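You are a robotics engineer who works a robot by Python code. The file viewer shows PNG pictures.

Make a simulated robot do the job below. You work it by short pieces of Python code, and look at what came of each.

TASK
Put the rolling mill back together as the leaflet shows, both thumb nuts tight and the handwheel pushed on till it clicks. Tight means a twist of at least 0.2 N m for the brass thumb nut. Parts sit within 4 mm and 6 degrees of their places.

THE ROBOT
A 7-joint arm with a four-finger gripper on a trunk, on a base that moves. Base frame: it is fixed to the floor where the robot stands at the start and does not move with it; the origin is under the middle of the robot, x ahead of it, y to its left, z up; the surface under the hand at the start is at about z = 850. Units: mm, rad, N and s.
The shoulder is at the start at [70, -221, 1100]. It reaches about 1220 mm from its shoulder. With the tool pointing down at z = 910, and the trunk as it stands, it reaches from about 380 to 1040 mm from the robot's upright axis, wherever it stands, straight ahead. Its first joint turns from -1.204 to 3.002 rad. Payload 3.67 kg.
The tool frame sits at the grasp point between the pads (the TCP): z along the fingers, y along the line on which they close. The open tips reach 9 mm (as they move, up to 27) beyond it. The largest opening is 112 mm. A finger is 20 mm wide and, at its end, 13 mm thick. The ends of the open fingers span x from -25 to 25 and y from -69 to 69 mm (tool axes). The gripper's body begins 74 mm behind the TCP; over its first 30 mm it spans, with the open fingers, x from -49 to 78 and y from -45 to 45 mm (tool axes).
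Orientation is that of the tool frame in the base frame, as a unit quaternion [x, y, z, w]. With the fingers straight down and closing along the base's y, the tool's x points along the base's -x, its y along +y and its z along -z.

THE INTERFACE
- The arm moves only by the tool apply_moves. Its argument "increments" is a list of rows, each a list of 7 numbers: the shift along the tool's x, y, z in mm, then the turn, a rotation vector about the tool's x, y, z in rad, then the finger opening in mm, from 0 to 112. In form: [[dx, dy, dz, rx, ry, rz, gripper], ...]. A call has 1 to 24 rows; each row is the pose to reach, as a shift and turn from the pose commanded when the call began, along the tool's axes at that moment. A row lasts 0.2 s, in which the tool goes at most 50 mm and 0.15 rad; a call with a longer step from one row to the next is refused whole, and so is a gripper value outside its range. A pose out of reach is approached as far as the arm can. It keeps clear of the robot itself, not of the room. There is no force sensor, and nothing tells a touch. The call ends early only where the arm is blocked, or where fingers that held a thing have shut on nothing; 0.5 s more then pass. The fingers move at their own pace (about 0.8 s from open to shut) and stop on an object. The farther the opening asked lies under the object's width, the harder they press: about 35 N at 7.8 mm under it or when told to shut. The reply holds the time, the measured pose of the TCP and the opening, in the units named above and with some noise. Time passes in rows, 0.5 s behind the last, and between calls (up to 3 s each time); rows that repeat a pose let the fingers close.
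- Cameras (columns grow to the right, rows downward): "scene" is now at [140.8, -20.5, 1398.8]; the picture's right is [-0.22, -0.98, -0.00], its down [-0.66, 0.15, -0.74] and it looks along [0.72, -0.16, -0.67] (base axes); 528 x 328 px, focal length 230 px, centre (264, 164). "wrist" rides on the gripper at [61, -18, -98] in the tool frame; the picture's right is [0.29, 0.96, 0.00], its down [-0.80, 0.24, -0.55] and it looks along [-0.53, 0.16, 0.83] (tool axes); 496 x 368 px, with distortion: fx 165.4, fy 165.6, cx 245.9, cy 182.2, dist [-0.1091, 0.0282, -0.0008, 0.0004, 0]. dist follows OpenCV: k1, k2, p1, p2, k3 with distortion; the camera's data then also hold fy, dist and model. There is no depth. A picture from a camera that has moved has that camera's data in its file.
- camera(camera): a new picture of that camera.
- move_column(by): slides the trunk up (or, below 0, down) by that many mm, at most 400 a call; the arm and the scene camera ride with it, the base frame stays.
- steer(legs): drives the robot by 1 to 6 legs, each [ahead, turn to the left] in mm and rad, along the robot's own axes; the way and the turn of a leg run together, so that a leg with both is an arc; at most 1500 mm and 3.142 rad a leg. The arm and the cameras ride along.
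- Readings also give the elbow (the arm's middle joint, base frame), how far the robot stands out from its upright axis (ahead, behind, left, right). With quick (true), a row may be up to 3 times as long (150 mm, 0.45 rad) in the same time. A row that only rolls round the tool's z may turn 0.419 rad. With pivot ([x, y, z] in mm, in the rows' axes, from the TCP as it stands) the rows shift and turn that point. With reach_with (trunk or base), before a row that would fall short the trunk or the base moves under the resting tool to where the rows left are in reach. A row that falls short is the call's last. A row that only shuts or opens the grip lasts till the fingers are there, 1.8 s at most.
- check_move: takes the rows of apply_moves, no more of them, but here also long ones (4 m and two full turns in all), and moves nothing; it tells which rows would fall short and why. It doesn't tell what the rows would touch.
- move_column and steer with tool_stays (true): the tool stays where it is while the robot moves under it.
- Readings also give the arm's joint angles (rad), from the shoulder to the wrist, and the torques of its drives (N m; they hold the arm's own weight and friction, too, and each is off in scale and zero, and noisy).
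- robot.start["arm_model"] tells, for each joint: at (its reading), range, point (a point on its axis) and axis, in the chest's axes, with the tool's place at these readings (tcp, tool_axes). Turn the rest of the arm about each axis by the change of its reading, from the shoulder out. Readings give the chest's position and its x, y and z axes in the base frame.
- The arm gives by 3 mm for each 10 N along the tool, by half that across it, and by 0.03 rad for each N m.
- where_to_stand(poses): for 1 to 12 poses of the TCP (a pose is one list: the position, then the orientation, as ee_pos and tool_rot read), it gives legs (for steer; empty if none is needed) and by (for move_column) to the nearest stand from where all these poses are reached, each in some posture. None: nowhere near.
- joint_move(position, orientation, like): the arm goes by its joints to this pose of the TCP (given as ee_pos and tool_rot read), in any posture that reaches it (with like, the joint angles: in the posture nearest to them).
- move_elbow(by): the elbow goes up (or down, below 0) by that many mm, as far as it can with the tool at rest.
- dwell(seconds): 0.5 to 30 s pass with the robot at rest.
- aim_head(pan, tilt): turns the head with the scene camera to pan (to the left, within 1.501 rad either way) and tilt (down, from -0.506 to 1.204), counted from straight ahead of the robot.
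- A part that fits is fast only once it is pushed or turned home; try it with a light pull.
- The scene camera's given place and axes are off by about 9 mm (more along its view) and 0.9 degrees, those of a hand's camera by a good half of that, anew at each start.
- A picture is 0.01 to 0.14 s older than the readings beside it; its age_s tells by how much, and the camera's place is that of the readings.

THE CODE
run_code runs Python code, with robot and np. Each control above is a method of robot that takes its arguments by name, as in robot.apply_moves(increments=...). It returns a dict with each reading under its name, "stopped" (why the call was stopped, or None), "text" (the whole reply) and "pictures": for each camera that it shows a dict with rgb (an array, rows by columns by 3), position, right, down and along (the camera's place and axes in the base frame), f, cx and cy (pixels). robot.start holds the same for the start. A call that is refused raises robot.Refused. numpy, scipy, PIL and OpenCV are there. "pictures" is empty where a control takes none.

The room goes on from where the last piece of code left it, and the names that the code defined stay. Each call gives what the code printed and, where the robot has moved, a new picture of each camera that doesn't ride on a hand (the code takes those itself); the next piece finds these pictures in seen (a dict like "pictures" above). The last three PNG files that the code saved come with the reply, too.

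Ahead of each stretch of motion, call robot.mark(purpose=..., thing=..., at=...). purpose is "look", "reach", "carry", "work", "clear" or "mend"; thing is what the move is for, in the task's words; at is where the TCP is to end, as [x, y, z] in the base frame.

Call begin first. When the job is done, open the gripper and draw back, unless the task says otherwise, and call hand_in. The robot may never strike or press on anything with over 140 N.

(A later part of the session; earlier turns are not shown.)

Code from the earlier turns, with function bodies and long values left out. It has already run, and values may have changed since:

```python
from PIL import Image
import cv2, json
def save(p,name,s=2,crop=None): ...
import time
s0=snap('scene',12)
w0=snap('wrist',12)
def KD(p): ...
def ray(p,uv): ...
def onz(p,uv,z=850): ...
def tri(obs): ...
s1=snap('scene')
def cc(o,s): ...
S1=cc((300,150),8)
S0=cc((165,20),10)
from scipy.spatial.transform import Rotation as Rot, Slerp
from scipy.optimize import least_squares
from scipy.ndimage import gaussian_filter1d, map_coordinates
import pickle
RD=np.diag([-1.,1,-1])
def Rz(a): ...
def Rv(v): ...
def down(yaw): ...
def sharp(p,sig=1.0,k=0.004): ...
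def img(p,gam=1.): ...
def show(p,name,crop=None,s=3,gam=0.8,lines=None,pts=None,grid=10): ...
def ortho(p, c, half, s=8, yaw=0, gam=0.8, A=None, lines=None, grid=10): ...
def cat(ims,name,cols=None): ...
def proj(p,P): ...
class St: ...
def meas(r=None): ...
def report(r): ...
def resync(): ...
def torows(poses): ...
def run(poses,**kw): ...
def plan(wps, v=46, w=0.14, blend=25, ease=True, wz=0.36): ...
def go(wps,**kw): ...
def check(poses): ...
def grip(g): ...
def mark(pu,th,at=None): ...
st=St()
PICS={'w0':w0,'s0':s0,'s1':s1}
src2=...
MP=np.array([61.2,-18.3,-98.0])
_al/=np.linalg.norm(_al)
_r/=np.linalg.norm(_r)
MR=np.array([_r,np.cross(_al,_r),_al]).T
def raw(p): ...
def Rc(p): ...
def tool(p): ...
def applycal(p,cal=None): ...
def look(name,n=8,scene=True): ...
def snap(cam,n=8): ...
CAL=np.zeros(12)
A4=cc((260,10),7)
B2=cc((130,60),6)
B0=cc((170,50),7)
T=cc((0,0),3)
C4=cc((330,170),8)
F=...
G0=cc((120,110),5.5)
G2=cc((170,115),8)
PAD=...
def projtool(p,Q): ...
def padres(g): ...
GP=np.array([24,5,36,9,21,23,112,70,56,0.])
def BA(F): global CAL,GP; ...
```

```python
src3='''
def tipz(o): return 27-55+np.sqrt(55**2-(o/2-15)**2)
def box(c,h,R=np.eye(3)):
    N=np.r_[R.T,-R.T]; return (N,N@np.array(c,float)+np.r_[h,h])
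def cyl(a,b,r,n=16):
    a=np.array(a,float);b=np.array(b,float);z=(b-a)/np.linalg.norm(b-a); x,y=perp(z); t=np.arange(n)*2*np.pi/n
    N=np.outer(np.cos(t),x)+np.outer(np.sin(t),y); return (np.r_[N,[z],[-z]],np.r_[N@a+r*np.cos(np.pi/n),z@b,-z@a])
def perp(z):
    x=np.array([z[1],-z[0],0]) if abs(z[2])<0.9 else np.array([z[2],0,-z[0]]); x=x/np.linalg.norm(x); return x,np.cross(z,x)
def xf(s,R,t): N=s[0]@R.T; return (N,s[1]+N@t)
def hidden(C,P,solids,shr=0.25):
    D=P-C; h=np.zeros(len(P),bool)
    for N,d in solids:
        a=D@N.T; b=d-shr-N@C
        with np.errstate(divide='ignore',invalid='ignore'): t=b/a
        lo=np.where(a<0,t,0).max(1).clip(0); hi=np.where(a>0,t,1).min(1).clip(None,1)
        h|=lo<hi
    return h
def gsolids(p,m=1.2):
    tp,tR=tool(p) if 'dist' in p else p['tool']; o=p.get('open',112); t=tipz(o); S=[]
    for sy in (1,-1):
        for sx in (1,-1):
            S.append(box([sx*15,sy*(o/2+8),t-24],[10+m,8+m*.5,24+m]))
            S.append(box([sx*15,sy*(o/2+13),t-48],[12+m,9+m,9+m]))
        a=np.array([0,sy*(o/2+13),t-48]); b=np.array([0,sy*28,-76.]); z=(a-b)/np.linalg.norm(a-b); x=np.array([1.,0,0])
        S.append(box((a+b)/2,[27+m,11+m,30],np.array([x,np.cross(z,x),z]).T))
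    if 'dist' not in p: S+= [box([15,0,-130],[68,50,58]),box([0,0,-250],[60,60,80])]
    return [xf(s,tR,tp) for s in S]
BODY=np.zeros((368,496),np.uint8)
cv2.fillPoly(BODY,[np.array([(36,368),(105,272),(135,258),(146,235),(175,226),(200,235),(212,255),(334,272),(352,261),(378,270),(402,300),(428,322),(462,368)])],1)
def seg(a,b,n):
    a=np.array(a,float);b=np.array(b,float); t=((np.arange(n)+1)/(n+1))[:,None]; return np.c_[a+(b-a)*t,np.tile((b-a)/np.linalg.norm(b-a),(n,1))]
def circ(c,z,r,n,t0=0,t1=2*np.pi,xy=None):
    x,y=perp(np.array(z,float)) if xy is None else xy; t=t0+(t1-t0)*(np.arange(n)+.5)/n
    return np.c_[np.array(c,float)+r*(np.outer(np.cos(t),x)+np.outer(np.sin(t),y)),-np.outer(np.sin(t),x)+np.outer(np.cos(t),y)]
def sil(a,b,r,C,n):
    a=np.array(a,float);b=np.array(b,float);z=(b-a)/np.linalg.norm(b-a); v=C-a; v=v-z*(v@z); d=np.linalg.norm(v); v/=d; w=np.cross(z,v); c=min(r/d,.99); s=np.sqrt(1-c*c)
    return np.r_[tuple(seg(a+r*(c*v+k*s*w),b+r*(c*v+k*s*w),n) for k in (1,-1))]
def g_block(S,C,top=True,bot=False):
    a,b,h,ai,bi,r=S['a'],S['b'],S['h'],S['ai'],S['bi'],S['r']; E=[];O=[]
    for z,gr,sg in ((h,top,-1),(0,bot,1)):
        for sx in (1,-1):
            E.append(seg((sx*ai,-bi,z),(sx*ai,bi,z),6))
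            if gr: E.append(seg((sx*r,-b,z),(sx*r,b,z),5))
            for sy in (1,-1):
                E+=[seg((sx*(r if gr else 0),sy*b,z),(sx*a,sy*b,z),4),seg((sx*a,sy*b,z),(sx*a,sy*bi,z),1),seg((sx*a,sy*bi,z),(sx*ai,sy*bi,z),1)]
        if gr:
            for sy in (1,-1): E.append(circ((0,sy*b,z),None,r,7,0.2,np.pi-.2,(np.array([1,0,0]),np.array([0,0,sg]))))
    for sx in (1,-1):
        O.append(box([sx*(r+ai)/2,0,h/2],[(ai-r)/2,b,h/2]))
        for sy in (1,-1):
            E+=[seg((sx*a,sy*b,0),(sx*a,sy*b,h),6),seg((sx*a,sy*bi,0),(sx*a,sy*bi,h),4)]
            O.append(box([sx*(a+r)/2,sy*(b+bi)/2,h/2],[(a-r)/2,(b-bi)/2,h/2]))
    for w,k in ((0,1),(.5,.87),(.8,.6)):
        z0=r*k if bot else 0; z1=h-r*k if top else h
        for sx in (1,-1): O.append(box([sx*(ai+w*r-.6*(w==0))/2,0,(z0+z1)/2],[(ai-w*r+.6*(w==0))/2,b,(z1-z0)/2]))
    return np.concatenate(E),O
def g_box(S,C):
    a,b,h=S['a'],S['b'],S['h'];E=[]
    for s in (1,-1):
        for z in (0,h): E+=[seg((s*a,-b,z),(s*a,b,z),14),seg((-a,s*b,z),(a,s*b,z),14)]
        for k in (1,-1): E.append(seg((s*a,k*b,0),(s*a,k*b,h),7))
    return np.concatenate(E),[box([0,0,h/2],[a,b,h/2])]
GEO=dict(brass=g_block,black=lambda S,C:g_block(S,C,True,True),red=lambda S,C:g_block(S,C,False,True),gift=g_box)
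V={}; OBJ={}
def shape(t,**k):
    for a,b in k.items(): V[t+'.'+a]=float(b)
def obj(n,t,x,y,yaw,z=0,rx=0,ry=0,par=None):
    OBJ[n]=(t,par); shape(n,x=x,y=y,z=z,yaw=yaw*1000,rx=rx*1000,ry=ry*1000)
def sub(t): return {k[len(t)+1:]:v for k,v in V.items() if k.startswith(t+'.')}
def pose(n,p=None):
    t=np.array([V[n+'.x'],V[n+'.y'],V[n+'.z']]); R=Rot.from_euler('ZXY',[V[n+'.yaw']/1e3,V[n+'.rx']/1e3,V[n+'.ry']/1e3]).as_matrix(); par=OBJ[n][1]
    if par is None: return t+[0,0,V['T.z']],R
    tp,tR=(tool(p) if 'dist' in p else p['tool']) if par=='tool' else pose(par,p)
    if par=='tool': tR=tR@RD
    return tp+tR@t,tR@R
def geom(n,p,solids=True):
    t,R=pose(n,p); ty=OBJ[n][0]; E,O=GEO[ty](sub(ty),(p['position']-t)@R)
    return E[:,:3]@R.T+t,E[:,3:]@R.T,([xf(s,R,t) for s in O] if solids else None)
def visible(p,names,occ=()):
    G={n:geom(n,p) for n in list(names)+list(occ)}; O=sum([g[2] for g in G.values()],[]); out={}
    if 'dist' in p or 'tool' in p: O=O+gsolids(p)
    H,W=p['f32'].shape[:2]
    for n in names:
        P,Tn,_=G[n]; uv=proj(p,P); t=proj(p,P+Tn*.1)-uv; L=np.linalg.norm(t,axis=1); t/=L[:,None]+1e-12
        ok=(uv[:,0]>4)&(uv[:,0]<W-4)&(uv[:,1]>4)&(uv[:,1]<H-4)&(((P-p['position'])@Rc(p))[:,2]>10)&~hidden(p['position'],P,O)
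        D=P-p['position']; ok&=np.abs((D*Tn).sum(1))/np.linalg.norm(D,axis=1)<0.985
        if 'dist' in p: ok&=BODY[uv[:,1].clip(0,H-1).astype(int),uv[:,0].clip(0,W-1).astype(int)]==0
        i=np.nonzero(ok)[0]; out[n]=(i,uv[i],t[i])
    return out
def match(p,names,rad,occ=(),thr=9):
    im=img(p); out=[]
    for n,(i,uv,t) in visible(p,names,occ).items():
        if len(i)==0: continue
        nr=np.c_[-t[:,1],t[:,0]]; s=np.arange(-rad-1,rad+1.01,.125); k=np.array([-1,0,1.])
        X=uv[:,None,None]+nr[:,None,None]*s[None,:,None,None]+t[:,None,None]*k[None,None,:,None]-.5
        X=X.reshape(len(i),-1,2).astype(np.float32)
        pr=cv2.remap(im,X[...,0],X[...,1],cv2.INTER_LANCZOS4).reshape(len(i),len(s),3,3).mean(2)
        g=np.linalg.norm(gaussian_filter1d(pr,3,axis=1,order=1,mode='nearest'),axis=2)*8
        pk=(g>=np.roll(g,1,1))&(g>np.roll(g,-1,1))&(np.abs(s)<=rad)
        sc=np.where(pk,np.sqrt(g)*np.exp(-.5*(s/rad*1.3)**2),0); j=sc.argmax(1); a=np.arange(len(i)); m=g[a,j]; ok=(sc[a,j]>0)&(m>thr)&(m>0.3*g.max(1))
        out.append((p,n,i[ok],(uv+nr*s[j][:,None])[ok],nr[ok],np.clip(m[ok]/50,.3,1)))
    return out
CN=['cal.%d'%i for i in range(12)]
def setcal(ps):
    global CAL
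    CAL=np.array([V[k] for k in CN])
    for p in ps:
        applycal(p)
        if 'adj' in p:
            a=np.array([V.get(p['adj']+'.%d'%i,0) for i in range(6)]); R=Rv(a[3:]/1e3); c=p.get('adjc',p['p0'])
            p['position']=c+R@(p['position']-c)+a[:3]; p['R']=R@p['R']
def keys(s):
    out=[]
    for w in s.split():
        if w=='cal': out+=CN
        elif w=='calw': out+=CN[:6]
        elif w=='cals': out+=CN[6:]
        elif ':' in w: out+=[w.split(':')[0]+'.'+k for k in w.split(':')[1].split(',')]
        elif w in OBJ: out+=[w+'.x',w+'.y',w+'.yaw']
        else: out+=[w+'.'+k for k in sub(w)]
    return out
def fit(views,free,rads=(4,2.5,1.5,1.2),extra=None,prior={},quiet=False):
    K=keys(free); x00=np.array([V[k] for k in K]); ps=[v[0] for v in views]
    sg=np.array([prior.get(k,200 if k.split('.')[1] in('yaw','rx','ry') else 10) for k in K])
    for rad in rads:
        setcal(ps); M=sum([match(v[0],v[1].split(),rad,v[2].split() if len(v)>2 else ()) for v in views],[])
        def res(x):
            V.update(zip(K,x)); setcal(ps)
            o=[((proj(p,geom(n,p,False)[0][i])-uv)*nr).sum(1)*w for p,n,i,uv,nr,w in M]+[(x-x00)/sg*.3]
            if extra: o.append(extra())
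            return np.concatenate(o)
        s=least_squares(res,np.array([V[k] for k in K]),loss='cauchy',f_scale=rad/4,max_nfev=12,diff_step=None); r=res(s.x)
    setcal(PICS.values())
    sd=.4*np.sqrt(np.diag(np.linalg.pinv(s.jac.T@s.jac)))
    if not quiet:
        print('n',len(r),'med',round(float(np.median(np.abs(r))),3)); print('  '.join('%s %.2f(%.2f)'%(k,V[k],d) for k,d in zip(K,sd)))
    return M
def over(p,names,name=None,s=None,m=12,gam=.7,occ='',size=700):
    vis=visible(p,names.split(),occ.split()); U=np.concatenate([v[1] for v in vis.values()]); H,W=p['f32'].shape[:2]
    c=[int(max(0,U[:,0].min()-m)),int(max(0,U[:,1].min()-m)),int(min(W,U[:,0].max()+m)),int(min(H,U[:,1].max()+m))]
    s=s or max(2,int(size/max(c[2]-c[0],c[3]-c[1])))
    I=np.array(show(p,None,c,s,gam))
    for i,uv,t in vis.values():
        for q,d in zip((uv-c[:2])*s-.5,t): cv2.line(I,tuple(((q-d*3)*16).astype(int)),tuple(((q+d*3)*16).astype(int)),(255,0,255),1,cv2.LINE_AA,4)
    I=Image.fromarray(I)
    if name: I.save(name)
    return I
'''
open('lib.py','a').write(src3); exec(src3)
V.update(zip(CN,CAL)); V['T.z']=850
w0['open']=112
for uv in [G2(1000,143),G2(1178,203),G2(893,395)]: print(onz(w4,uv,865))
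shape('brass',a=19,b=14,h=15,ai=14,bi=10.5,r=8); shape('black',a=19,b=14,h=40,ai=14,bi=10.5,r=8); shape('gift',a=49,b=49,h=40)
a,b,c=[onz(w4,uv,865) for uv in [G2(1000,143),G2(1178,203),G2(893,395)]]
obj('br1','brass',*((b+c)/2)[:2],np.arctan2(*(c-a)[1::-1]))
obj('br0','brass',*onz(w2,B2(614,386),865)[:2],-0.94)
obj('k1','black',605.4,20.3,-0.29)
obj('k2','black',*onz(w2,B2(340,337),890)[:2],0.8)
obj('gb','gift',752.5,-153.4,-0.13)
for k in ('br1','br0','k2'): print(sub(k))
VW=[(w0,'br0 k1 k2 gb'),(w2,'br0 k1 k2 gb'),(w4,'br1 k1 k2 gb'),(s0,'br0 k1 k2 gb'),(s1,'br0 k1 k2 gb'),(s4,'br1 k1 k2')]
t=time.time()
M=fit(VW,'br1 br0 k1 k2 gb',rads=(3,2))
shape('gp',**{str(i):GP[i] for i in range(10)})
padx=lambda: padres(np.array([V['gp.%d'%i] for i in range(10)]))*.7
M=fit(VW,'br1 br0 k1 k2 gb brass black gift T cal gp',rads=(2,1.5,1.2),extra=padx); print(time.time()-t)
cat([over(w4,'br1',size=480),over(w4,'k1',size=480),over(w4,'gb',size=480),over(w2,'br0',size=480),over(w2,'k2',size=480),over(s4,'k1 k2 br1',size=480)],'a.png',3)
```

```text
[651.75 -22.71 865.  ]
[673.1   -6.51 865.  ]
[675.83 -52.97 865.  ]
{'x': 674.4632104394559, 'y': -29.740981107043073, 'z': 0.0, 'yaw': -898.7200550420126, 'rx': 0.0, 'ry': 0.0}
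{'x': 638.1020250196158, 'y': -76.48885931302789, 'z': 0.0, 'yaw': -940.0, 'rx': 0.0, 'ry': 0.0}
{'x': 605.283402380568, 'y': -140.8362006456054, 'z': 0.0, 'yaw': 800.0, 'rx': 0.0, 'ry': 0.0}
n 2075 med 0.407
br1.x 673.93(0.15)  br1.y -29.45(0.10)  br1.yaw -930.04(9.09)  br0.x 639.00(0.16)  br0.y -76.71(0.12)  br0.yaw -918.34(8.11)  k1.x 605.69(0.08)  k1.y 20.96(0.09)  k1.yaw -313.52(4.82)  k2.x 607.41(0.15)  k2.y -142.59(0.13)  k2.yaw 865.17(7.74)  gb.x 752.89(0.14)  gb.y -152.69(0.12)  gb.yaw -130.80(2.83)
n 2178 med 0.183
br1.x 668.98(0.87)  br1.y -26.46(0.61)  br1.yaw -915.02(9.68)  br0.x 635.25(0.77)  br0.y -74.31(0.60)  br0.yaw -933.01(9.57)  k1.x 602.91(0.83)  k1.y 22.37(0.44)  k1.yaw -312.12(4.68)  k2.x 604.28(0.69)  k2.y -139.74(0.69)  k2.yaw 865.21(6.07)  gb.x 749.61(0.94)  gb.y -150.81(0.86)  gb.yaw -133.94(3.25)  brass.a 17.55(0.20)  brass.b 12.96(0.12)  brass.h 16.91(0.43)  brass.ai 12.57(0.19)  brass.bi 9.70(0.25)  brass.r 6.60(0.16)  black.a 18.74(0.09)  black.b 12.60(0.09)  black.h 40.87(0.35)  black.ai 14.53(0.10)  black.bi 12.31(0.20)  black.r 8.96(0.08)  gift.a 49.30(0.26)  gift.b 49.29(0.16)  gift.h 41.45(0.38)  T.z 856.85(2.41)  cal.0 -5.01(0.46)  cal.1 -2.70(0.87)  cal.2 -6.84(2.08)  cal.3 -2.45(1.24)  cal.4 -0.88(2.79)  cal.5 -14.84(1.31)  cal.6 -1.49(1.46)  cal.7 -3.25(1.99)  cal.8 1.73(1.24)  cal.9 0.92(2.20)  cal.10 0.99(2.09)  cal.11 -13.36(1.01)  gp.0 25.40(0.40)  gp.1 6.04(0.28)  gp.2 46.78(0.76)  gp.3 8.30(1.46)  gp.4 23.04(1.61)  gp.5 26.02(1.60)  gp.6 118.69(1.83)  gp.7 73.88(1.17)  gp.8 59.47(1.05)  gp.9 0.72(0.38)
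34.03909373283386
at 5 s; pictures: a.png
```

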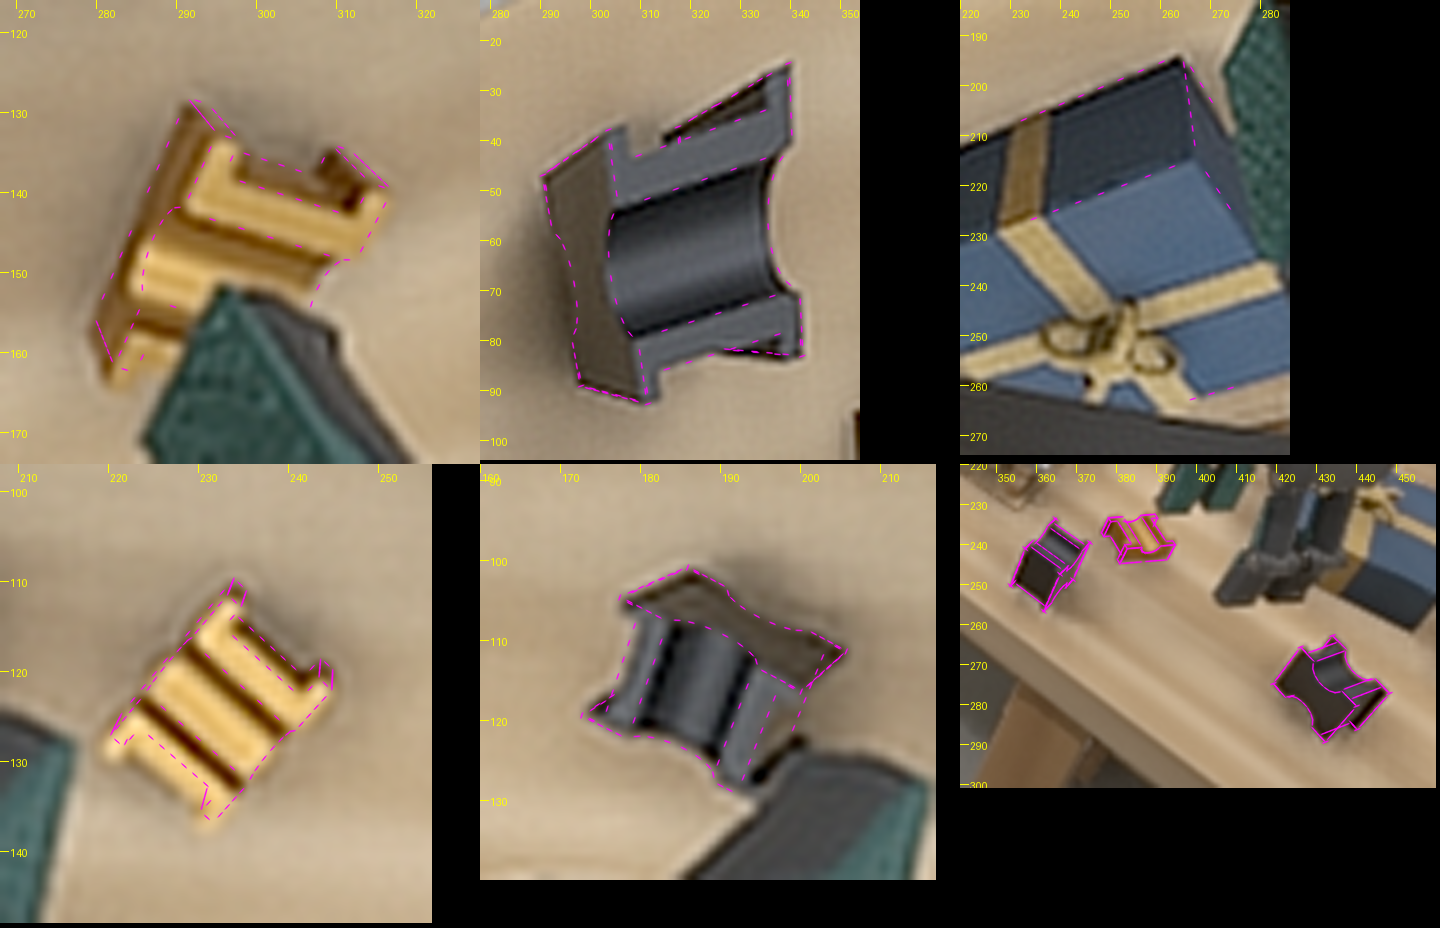

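```python
src4='''
def sub(t):
    d={k[len(t)+1:]:v for k,v in V.items() if k.startswith(t+'.')}
    if t in('brass','black','red'): d={**sub('blk'),**d}
    return d
def feat(p):
    if 'ft' not in p:
        im=img(p,0.8); L=im.mean(2,keepdims=True); p['ft']=(L+(im-L)*2).astype(np.float32)
    return p['ft']
def fit(views,free,rads=(4,2.5,1.5,1.2),extra=None,prior={},quiet=False,it=2):
    K=[k for k in keys(free) if k in V]; x00=np.array([V[k] for k in K]); ps=[v[0] for v in views]+([q[0] for q in PAD] if extra else [])
    sg=np.array([prior.get(k,200 if k.split('.')[1] in('yaw','rx','ry') else 10) for k in K],float)
    for j,k in enumerate(K):
        if k in CN and k not in prior: x00[j]=0; sg[j]=[3,3,4,9,9,9,6,6,9,14,14,14.][CN.index(k)]
    x=np.array([V[k] for k in K])
    for rad in rads:
        setcal(ps); M=sum([match(v[0],v[1].split(),rad,v[2].split() if len(v)>2 else ()) for v in views],[]); ne=sum(len(m[2]) for m in M)
        wt=np.concatenate([m[5]*m[0].get('wt',1 if 'dist' in m[0] else .5) for m in M])
        def res(x):
            V.update(zip(K,x)); setcal(ps)
            o=[((proj(p,geom(n,p,False)[0][i])-uv)*nr).sum(1) for p,n,i,uv,nr,w in M]+[(x-x00)/sg*.4]
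            if extra: o.append(extra())
            return np.concatenate(o)
        r=res(x); J=np.array([(res(x+.01*e)-r)/.01 for e in np.eye(len(K))]).T
        for _ in range(12):
            w=np.ones(len(r)); w[:ne]=wt/np.sqrt(1+(r[:ne]/(rad/4*(2 if _<2 else 1)))**2)
            A=J*w[:,None]; x=x-np.linalg.solve(A.T@A,A.T@(r*w)); r=res(x)
    setcal(PICS.values())
    sd=.4*np.sqrt(np.diag(np.linalg.inv(A.T@A)))
    if not quiet:
        print('n',ne,'med',round(float(np.median(np.abs(r[:ne]))),3)); print('  '.join('%s %.2f(%.2f)'%(k,V[k],d) for k,d in zip(K,sd)))
    return M
'''
src4+=src3[src3.index('def match'):src3.index("CN=[")].replace('im=img(p)','im=feat(p)')
open('lib.py','a').write(src4); exec(src4)
for k in list(V):
    if k.startswith(('brass.','black.')): del V[k]
shape('blk',a=18.8,b=12.7,ai=14.5,bi=10,r=8.6); shape('brass',h=17); shape('black',h=41)
M=fit(VW,'br1 br0 k1 k2 gb gift T cal gp',rads=(2,1.5),extra=padx)
M=fit(VW,'br1 br0 k1 k2 gb blk brass:h black:h gift T cal gp',rads=(1.5,1.2),extra=padx)
cat([over(w4,'br1',size=480),over(w4,'k1',size=480),over(w4,'gb',size=480),over(w2,'br0',size=480),over(w2,'k2',size=480),over(s4,'k1 k2 br1',size=480)],'a.png',3)
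def fingerlines(tp,tR,o):
    L=[];t=tipz(o)
    for sy in (1,-1):
        for sx in (1,-1):
            Q=np.array([[sx*24,sy*o/2,t-43],[sx*24,sy*o/2,t],[sx*6,sy*o/2,t],[sx*6,sy*o/2,t-43],[sx*24,sy*(o/2+13),t],[sx*6,sy*(o/2+13),t]])@tR.T+tp
            L+=[(Q[0],Q[1]),(Q[1],Q[2]),(Q[2],Q[3]),(Q[1],Q[4]),(Q[4],Q[5]),(Q[5],Q[2])]
    return L
cat([show(s4,None,(380,200,450,270),10,lines=fingerlines(*tool(w4),56)),show(s1,None,(385,85,505,160),7,lines=fingerlines(*tool(w0),112))],'b.png')
```

```text
n 2060 med 0.255
br1.x 672.81(0.29)  br1.y -30.25(0.24)  br1.yaw -916.68(6.94)  br0.x 639.42(0.28)  br0.y -77.59(0.23)  br0.yaw -925.46(6.58)  k1.x 605.56(0.29)  k1.y 20.73(0.19)  k1.yaw -318.85(3.74)  k2.x 607.33(0.27)  k2.y -142.21(0.26)  k2.yaw 862.33(6.02)  gb.x 753.32(0.42)  gb.y -153.17(0.38)  gb.yaw -131.99(3.04)  gift.a 49.28(0.22)  gift.b 49.52(0.17)  gift.h 41.38(0.33)  T.z 850.48(1.37)  cal.0 -4.00(0.19)  cal.1 -1.94(0.71)  cal.2 -0.90(1.16)  cal.3 1.40(0.61)  cal.4 -6.55(1.27)  cal.5 -20.49(1.14)  cal.6 1.87(1.77)  cal.7 -1.60(2.16)  cal.8 2.84(1.05)  cal.9 0.16(2.76)  cal.10 -1.08(2.37)  cal.11 -10.76(1.02)  gp.0 24.04(0.16)  gp.1 5.83(0.14)  gp.2 44.01(0.31)  gp.3 7.76(1.26)  gp.4 22.09(1.29)  gp.5 24.75(1.30)  gp.6 112.37(0.51)  gp.7 70.18(0.39)  gp.8 55.89(0.37)  gp.9 1.40(0.18)
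n 1979 med 0.226
br1.x 673.07(0.39)  br1.y -30.42(0.25)  br1.yaw -908.47(6.92)  br0.x 639.71(0.33)  br0.y -77.66(0.26)  br0.yaw -920.78(6.33)  k1.x 605.84(0.32)  k1.y 20.89(0.20)  k1.yaw -318.87(3.96)  k2.x 607.85(0.31)  k2.y -142.60(0.30)  k2.yaw 857.41(6.36)  gb.x 753.86(0.50)  gb.y -153.36(0.43)  gb.yaw -131.12(3.20)  blk.a 18.74(0.07)  blk.b 12.99(0.06)  blk.ai 14.77(0.08)  blk.bi 9.58(0.11)  blk.r 8.96(0.07)  brass.h 18.20(0.40)  black.h 39.65(0.39)  gift.a 49.42(0.22)  gift.b 49.47(0.18)  gift.h 41.46(0.36)  T.z 849.90(1.47)  cal.0 -3.99(0.20)  cal.1 -1.98(0.71)  cal.2 -0.47(1.18)  cal.3 1.16(0.63)  cal.4 -6.57(1.32)  cal.5 -21.20(1.18)  cal.6 1.01(1.87)  cal.7 1.40(2.28)  cal.8 2.84(1.09)  cal.9 3.79(2.94)  cal.10 0.00(2.51)  cal.11 -11.97(1.08)  gp.0 23.94(0.17)  gp.1 5.81(0.14)  gp.2 43.85(0.31)  gp.3 7.80(1.26)  gp.4 22.06(1.29)  gp.5 24.72(1.30)  gp.6 112.08(0.53)  gp.7 69.99(0.40)  gp.8 55.74(0.37)  gp.9 1.39(0.18)
at 5 s; pictures: a.png, b.png
```

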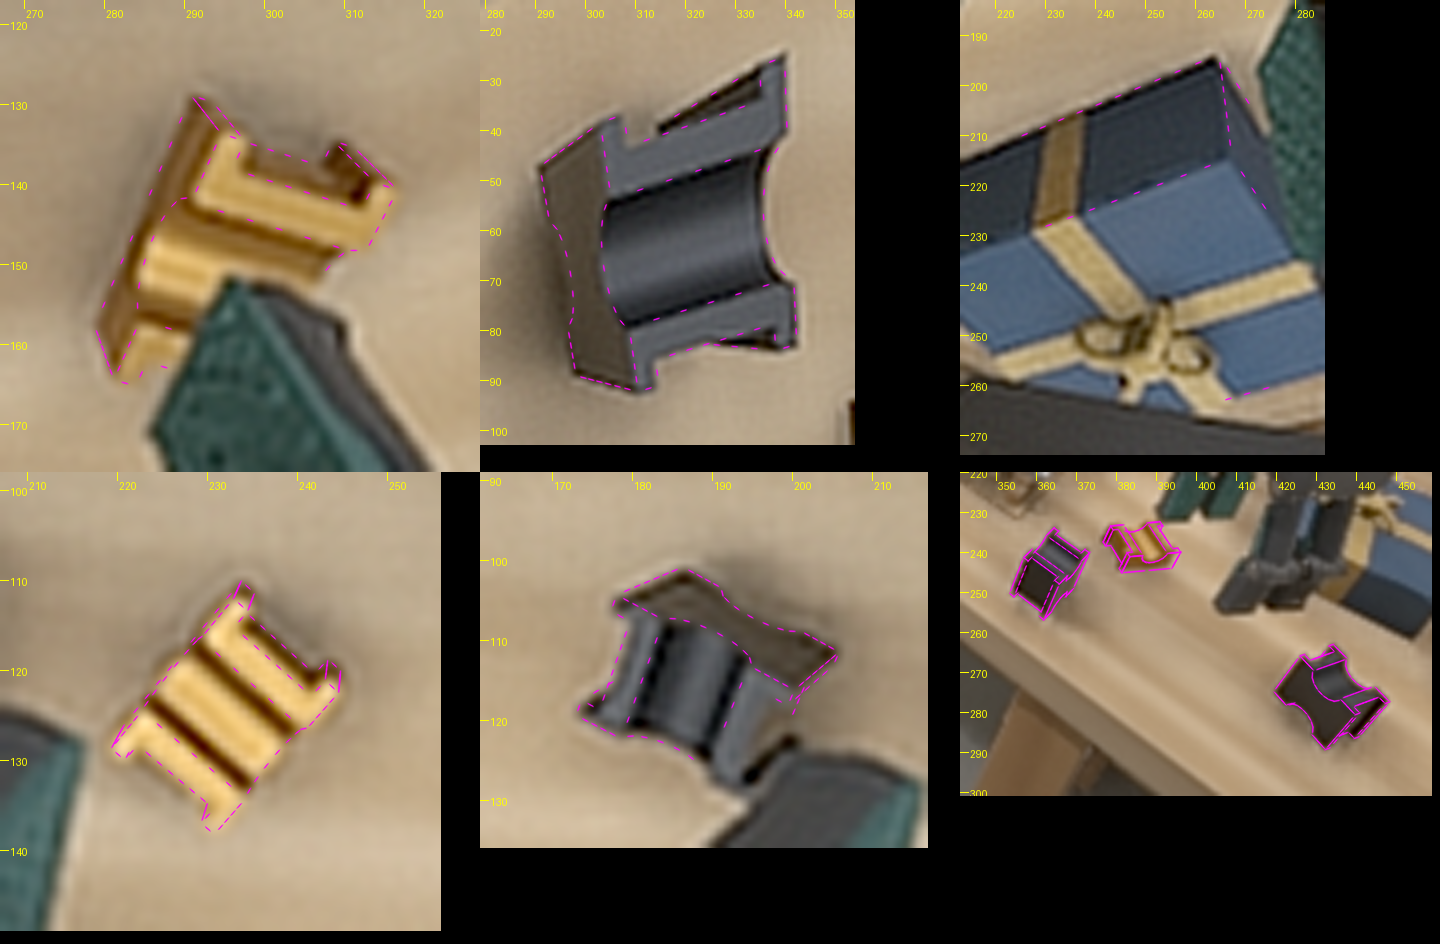

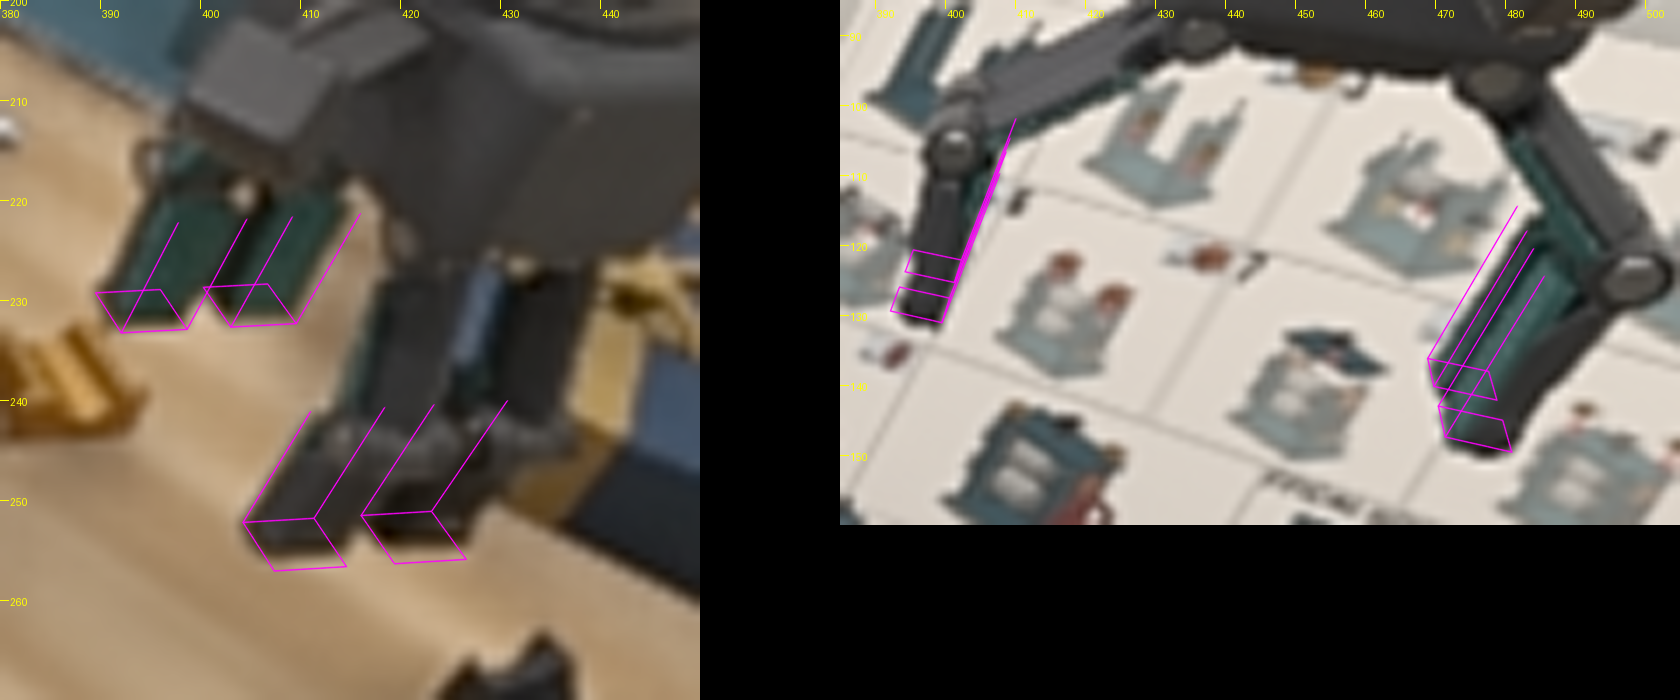

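```python
src5='''
def g_frame(S,C):
    E=[];O=[]; bx,by,bh,px,py,hx,hy,H,hs,c=[S[k] for k in 'bx by bh px py hx hy H hs c'.split()]
    O.append(box([0,0,bh/2],[bx,by,bh/2]))
    E+=[seg((-bx,-by,0),(-bx,-by+12,0),3),seg((-bx,by,0),(-bx,by-12,0),3),seg((bx,-by,bh),(bx,by,bh),20),seg((-bx,-by,bh),(-bx,by,bh),20)]
    for sy in (1,-1):
        E+=[seg((-bx,sy*by,bh),(bx,sy*by,bh),12),seg((-bx,sy*by,0),(bx,sy*by,0),12)]
        O.append(box([0,sy*py,hs/2],[px,hy,hs/2]))
        for k in (1,-1): E+=[seg((hx-px,sy*py+k*hy,hs),(px-hx,sy*py+k*hy,hs),6),seg((k*(px-hx),sy*py-hy,hs),(k*(px-hx),sy*py+hy,hs),4)]
        for sx in (1,-1):
            o=np.array([sx*px,sy*py]); O.append(box([*o,H/2],[hx-c/2,hy-c/2,H/2]))
            Q=o+np.array([(i*u,j*v) for i in(1,-1) for j in (1,-1) for u,v in((hx,hy-c),(hx-c,hy))]); d=o-C[:2]; D=Q-C[:2]
            an=np.arctan2(d[0]*D[:,1]-d[1]*D[:,0],D@d)
            for q in (Q[an.argmin()],Q[an.argmax()]): E.append(seg((*q,hs),(*q,H-4),20))
            for k in (1,-1): E+=[seg((o[0]+k*S['tx'],o[1]-S['ty'],H),(o[0]+k*S['tx'],o[1]+S['ty'],H),4),seg((o[0]-S['tx'],o[1]+k*S['ty'],H),(o[0]+S['tx'],o[1]+k*S['ty'],H),4)]
            o=np.array([sx*S['sx'],sy*py])
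            if sx*sy<0: E.append(sil((*o,H+1),(*o,S['Hs']-5),S['rs'],C,5)); O.append(cyl((*o,H),(*o,S['Hs']),S['rs'],8))
            else: O.append(cyl((*o,H),(*o,S['Hp']),3,8))
    return np.concatenate(E),O
GEO['frame']=g_frame
def FR(q,n='fr'):
    t,R=pose(n); return t+np.array(q,float)@R.T
def inv(P,n='fr'):
    t,R=pose(n); return (np.array(P,float)-t)@R
'''
open('lib.py','a').write(src5); exec(src5)
PT={k:tri(v)[0] for k,v in F.items()}
c=np.mean([PT[k] for k in('studFL','studBR','pinBL','pinFR')],0)
shape('frame',bx=45,by=67,bh=10,px=23,py=54,hx=9,hy=9,H=128,hs=30,c=1.5,tx=8,ty=8,sx=23,rs=3.5,Hs=152,Hp=135)
obj('fr','frame',c[0],c[1],-0.265)
for k in('studFL','studBR','pinBL','pinFR','boltFL','boltFR'): print(k,inv(PT[k]))
for s,w in ((s0,w0),(s1,w0),(s2,w2),(s4,w4)): s['tool']=tool(w); s['open']=w['open']
VF=[(w0,'fr'),(w2,'fr'),(w4,'fr'),(s0,'fr'),(s1,'fr')]
M=fit(VF,'fr frame:px,py,H,bx,by',rads=(4,3,2))
M=fit(VF,'fr frame:px,py,H,bx,by,bh,hx,hy,hs,sx',rads=(2,1.5,1.2))
cat([over(v[0],'fr',size=600) for v in VF[:2]+VF[3:]],'a.png',2); over(w4,'fr','b.png',size=1300)
# palm edge: two points of it in the wrist picture, for some depths
tp,tR=tool(w0)
for uv in (G0(530,819),G0(1120,915),(174,256),(375,288)):
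    d=tR.T@ray(w0,uv); C=tR.T@(w0['position']-tp); print([ (C+d*(x-C[0])/d[0]).round(1).tolist() for x in (20,24,28,32)])
X=tri([(w0,(174,256.5)),(s1,(350+1028/8,65+258/8))]);print((X[0]-tp)@tR,X[1])
```

```text
studFL [-20.18  54.39 153.75]
studBR [ 23.39 -53.07 155.45]
pinBL [ 19.94  51.14 138.76]
pinFR [-23.15 -52.47 136.09]
boltFL [-41.16  60.08  12.82]
boltFR [-42.72 -60.09  13.7 ]
n 1097 med 0.372
fr.x 865.86(0.21)  fr.y -2.40(0.07)  fr.yaw -267.21(2.62)  frame.px 22.93(0.16)  frame.py 52.47(0.09)  frame.H 129.07(0.13)  frame.bx 49.33(0.23)  frame.by 67.22(0.18)
n 1058 med 0.29
fr.x 865.21(0.39)  fr.y -2.78(0.09)  fr.yaw -257.07(2.99)  frame.px 24.41(0.16)  frame.py 51.99(0.12)  frame.H 129.41(0.17)  frame.bx 49.67(0.26)  frame.by 66.70(0.23)  frame.bh 10.03(0.49)  frame.hx 8.22(0.30)  frame.hy 8.72(0.15)  frame.hs 33.71(0.35)  frame.sx 25.52(0.70)
[[20.0, -18.3, -72.7], [24.0, -18.7, -75.0], [28.0, -19.1, -77.4], [32.0, -19.6, -79.7]]
[[20.0, 15.5, -72.5], [24.0, 11.8, -74.9], [28.0, 8.2, -77.3], [32.0, 4.5, -79.6]]
[[20.0, -29.1, -74.3], [24.0, -28.5, -76.5], [28.0, -27.9, -78.7], [32.0, -27.3, -80.9]]
[[20.0, 35.4, -74.2], [24.0, 29.9, -76.4], [28.0, 24.3, -78.6], [32.0, 18.8, -80.8]]
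[ 15.47 -30.56 -71.77] [0.7663084404555041, 0.7663084404553989]
at 5 s; pictures: a.png, b.png
```

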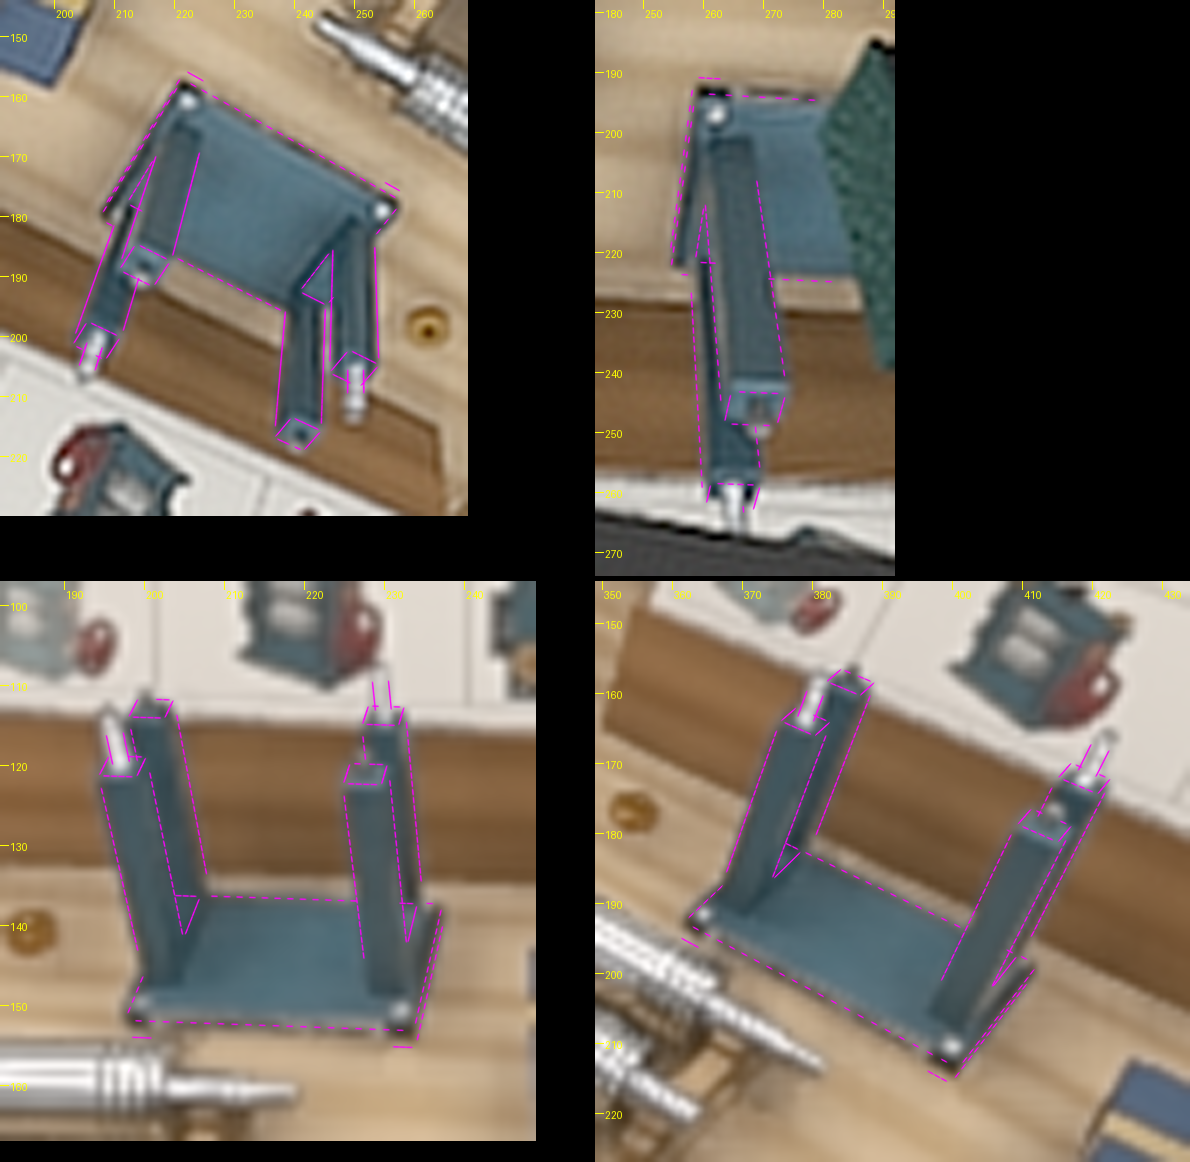

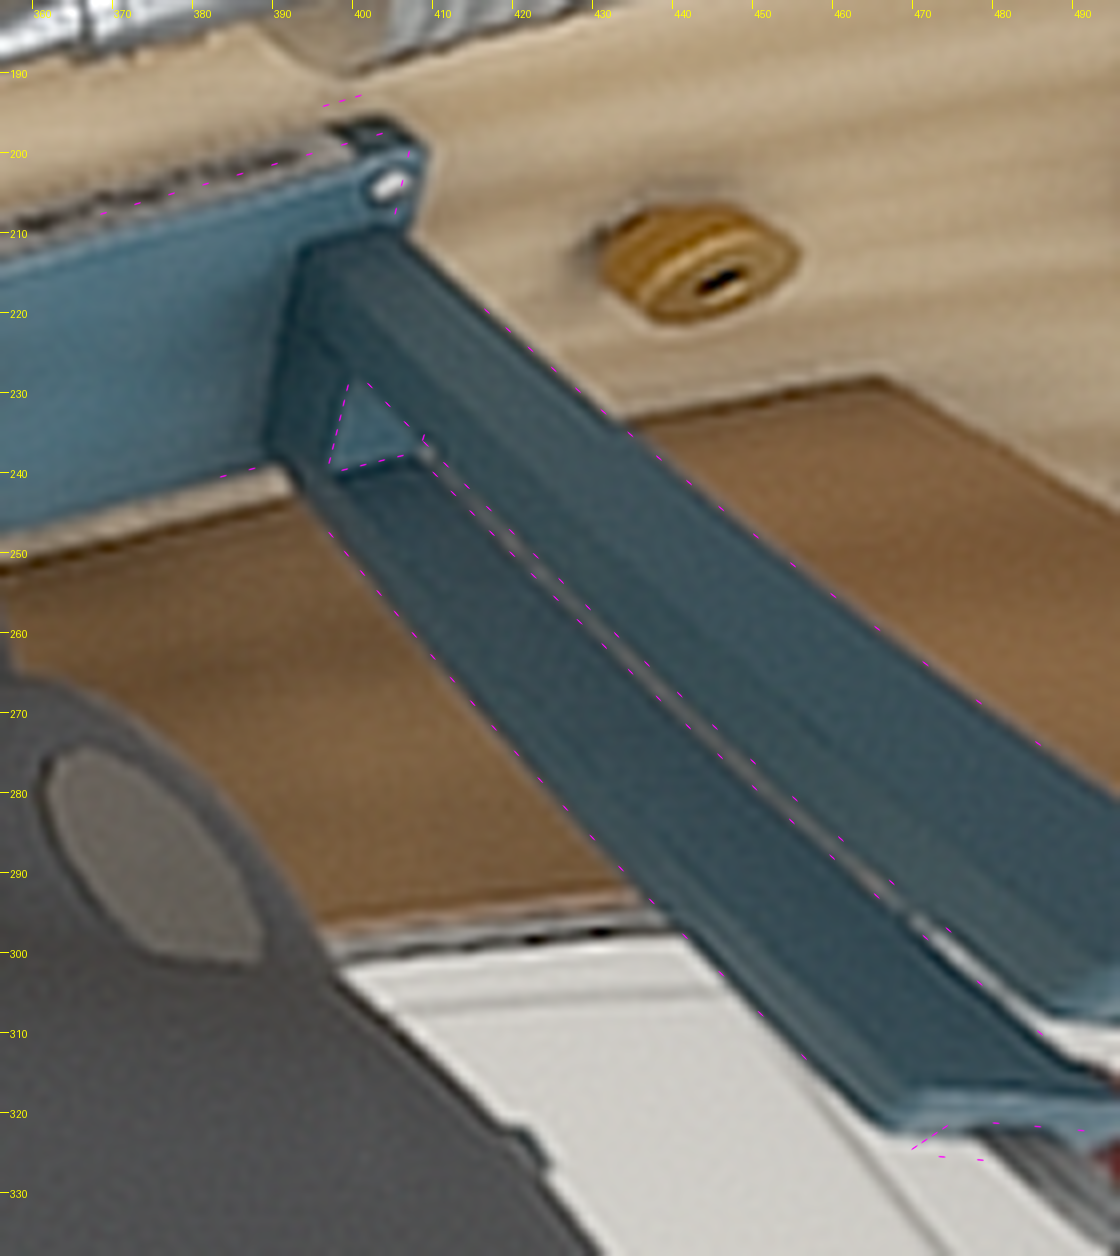

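```python
src6='''
_look=look
def look(name,n=8,scene=True):
    w=_look(name,n,scene)
    if scene: s=PICS['s'+name]; s['tool']=tool(w); s['open']=w['open']
    return w
def now():
    q=dict(robot.camera(camera='wrist')['pictures']['wrist']); return tool(q)
def err():
    tp,tR=now(); return tp-st.p,tR@st.R.T
def store():
    pickle.dump(dict(V=V,OBJ=OBJ,p=st.p,R=st.R,g=st.g),open('state.pkl','wb'))
'''
open('lib.py','a').write(src6); exec(src6)
mark('reach','brass bearing block',(673,-30.4,885))
go([((674,-30,908),down(-0.91),46)])
look('5')
M=fit([(w5,'br1')],'br1',rads=(3,2,1.2))
cat([over(w5,'br1',size=700),over(w5,'k1',size=700)],'a.png'); show(w5,'b.png')
```

```text
t 6.1 pos [672.7 -30.3 907.6] err [-1.3 -0.3 -0.4] rerr(mrad) [ 2.68  0.92 -1.2 ] open 45.8 stopped None
   q [ 2.57 -0.23  0.21  1.92  0.13 -0.61  1.11] tau [45.38  8.68  0.21 -3.44 -0.05  0.48  0.26]
look 5 tool [671.65 -30.53 908.4 ] err [-2.35 -0.53  0.4 ] rerr [4.43 0.75 0.43]
n 102 med 0.211
br1.x 674.58(0.10)  br1.y -29.49(0.10)  br1.yaw -911.30(5.11)
at 6 s; pictures: scene, a.png, b.png
```

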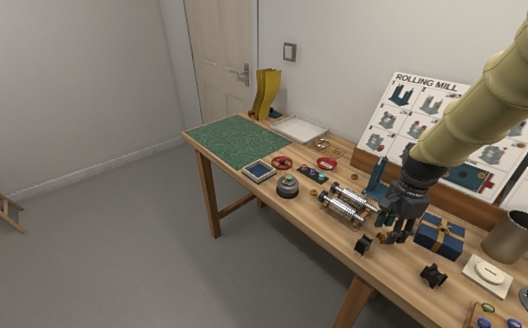

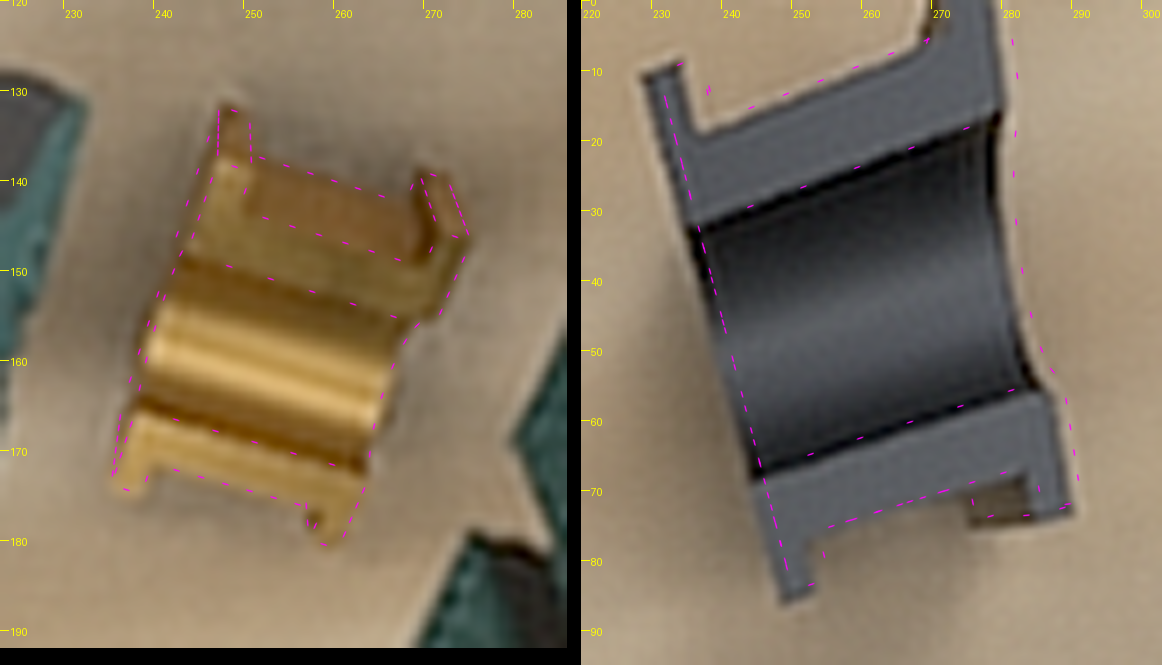

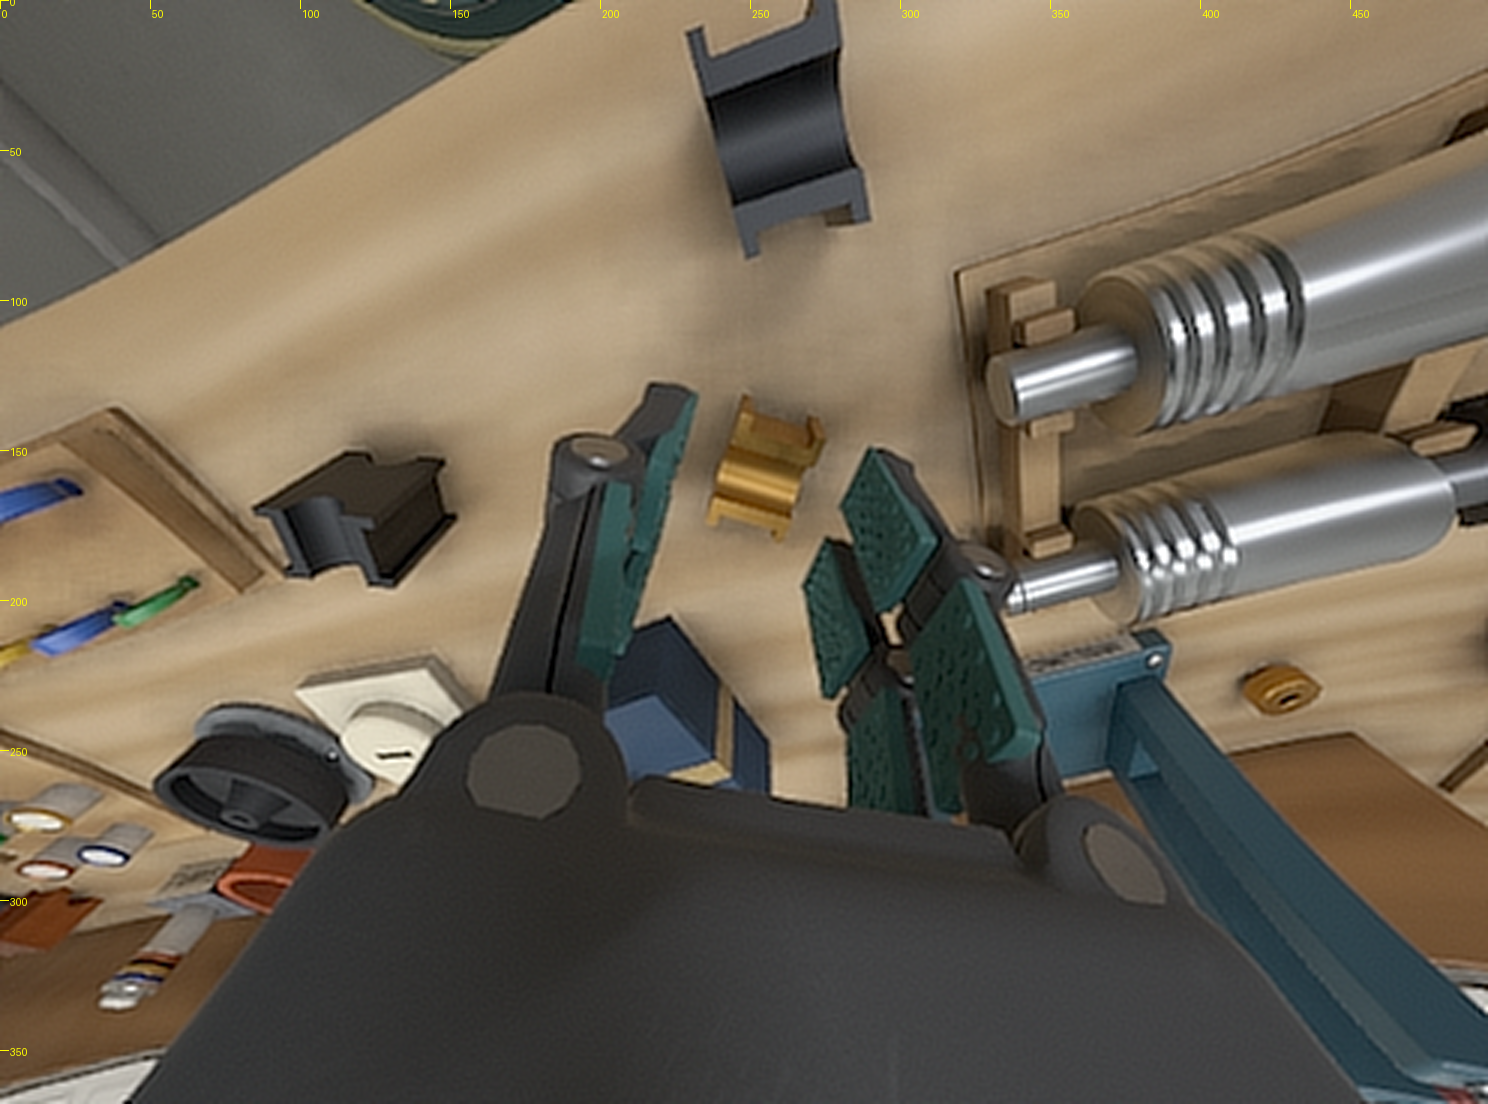

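```python
mark('reach','brass bearing block',(676,-29,884.5))
run(plan([((676.5,-29,884.5),down(-0.911),46)])+[(np.array((676.5,-29,884.5)),down(-0.911),15)])
look('6',scene=False)
show(w6,'a.png',(190,100,330,240),7)
```

```text
t 7.7 pos [675.2 -28.8 884.7] err [-1.3  0.2  0.2] rerr(mrad) [ 2.68  0.92 -0.2 ] open 26.0 stopped None
   q [ 2.52 -0.24  0.21  1.92  0.14 -0.58  1.1 ] tau [45.84  9.34  0.52 -3.7  -0.17  0.53  0.23]
look 6 tool [675.71 -29.5  884.79] err [-0.79 -0.5   0.29] rerr [3.27 1.78 0.35]
at 8 s; pictures: scene, a.png
```

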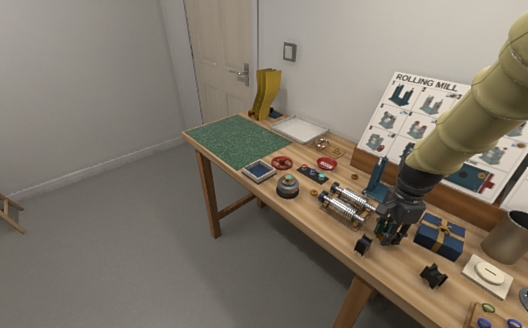

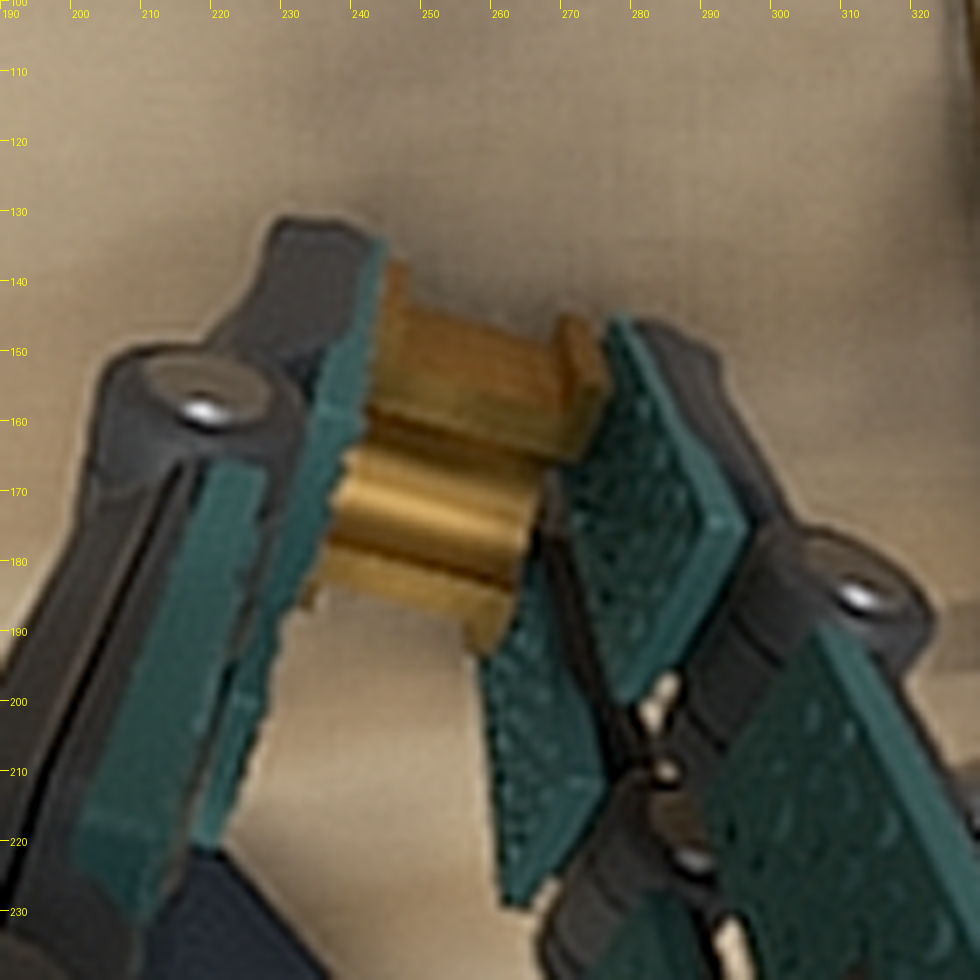

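```python
YF=V['fr.yaw']/1e3
tg=FR([0,-52.5,200])
mark('carry','brass bearing block',FR([0,-52.5,82]))
go([((680,-30,975),None,None),((760,-42,1052),down(-0.5),None),(tg,down(YF),None)])
look('7')
show(w7,'a.png'); show(w7,'b.png',(190,70,340,220),8); show(s7,'c.png',(350,110,470,230),8)
```

```text
t 10.0 pos [ 849.8  -54.5 1049. ] err [-2.06 -0.94 -0.9 ] rerr(mrad) [ 3.97 -0.51 -1.56] open 26.0 stopped None
   q [ 2.44 -0.06  0.26  1.39 -0.14 -1.06  0.57] tau [56.13  2.81  3.72 -7.62 -0.29  0.53  0.41]
look 7 tool [ 850.52  -53.88 1049.22] err [-1.34 -0.32 -0.68] rerr [ 4.45 -1.78 -2.35]
at 10 s; pictures: scene, a.png, b.png, c.png
```

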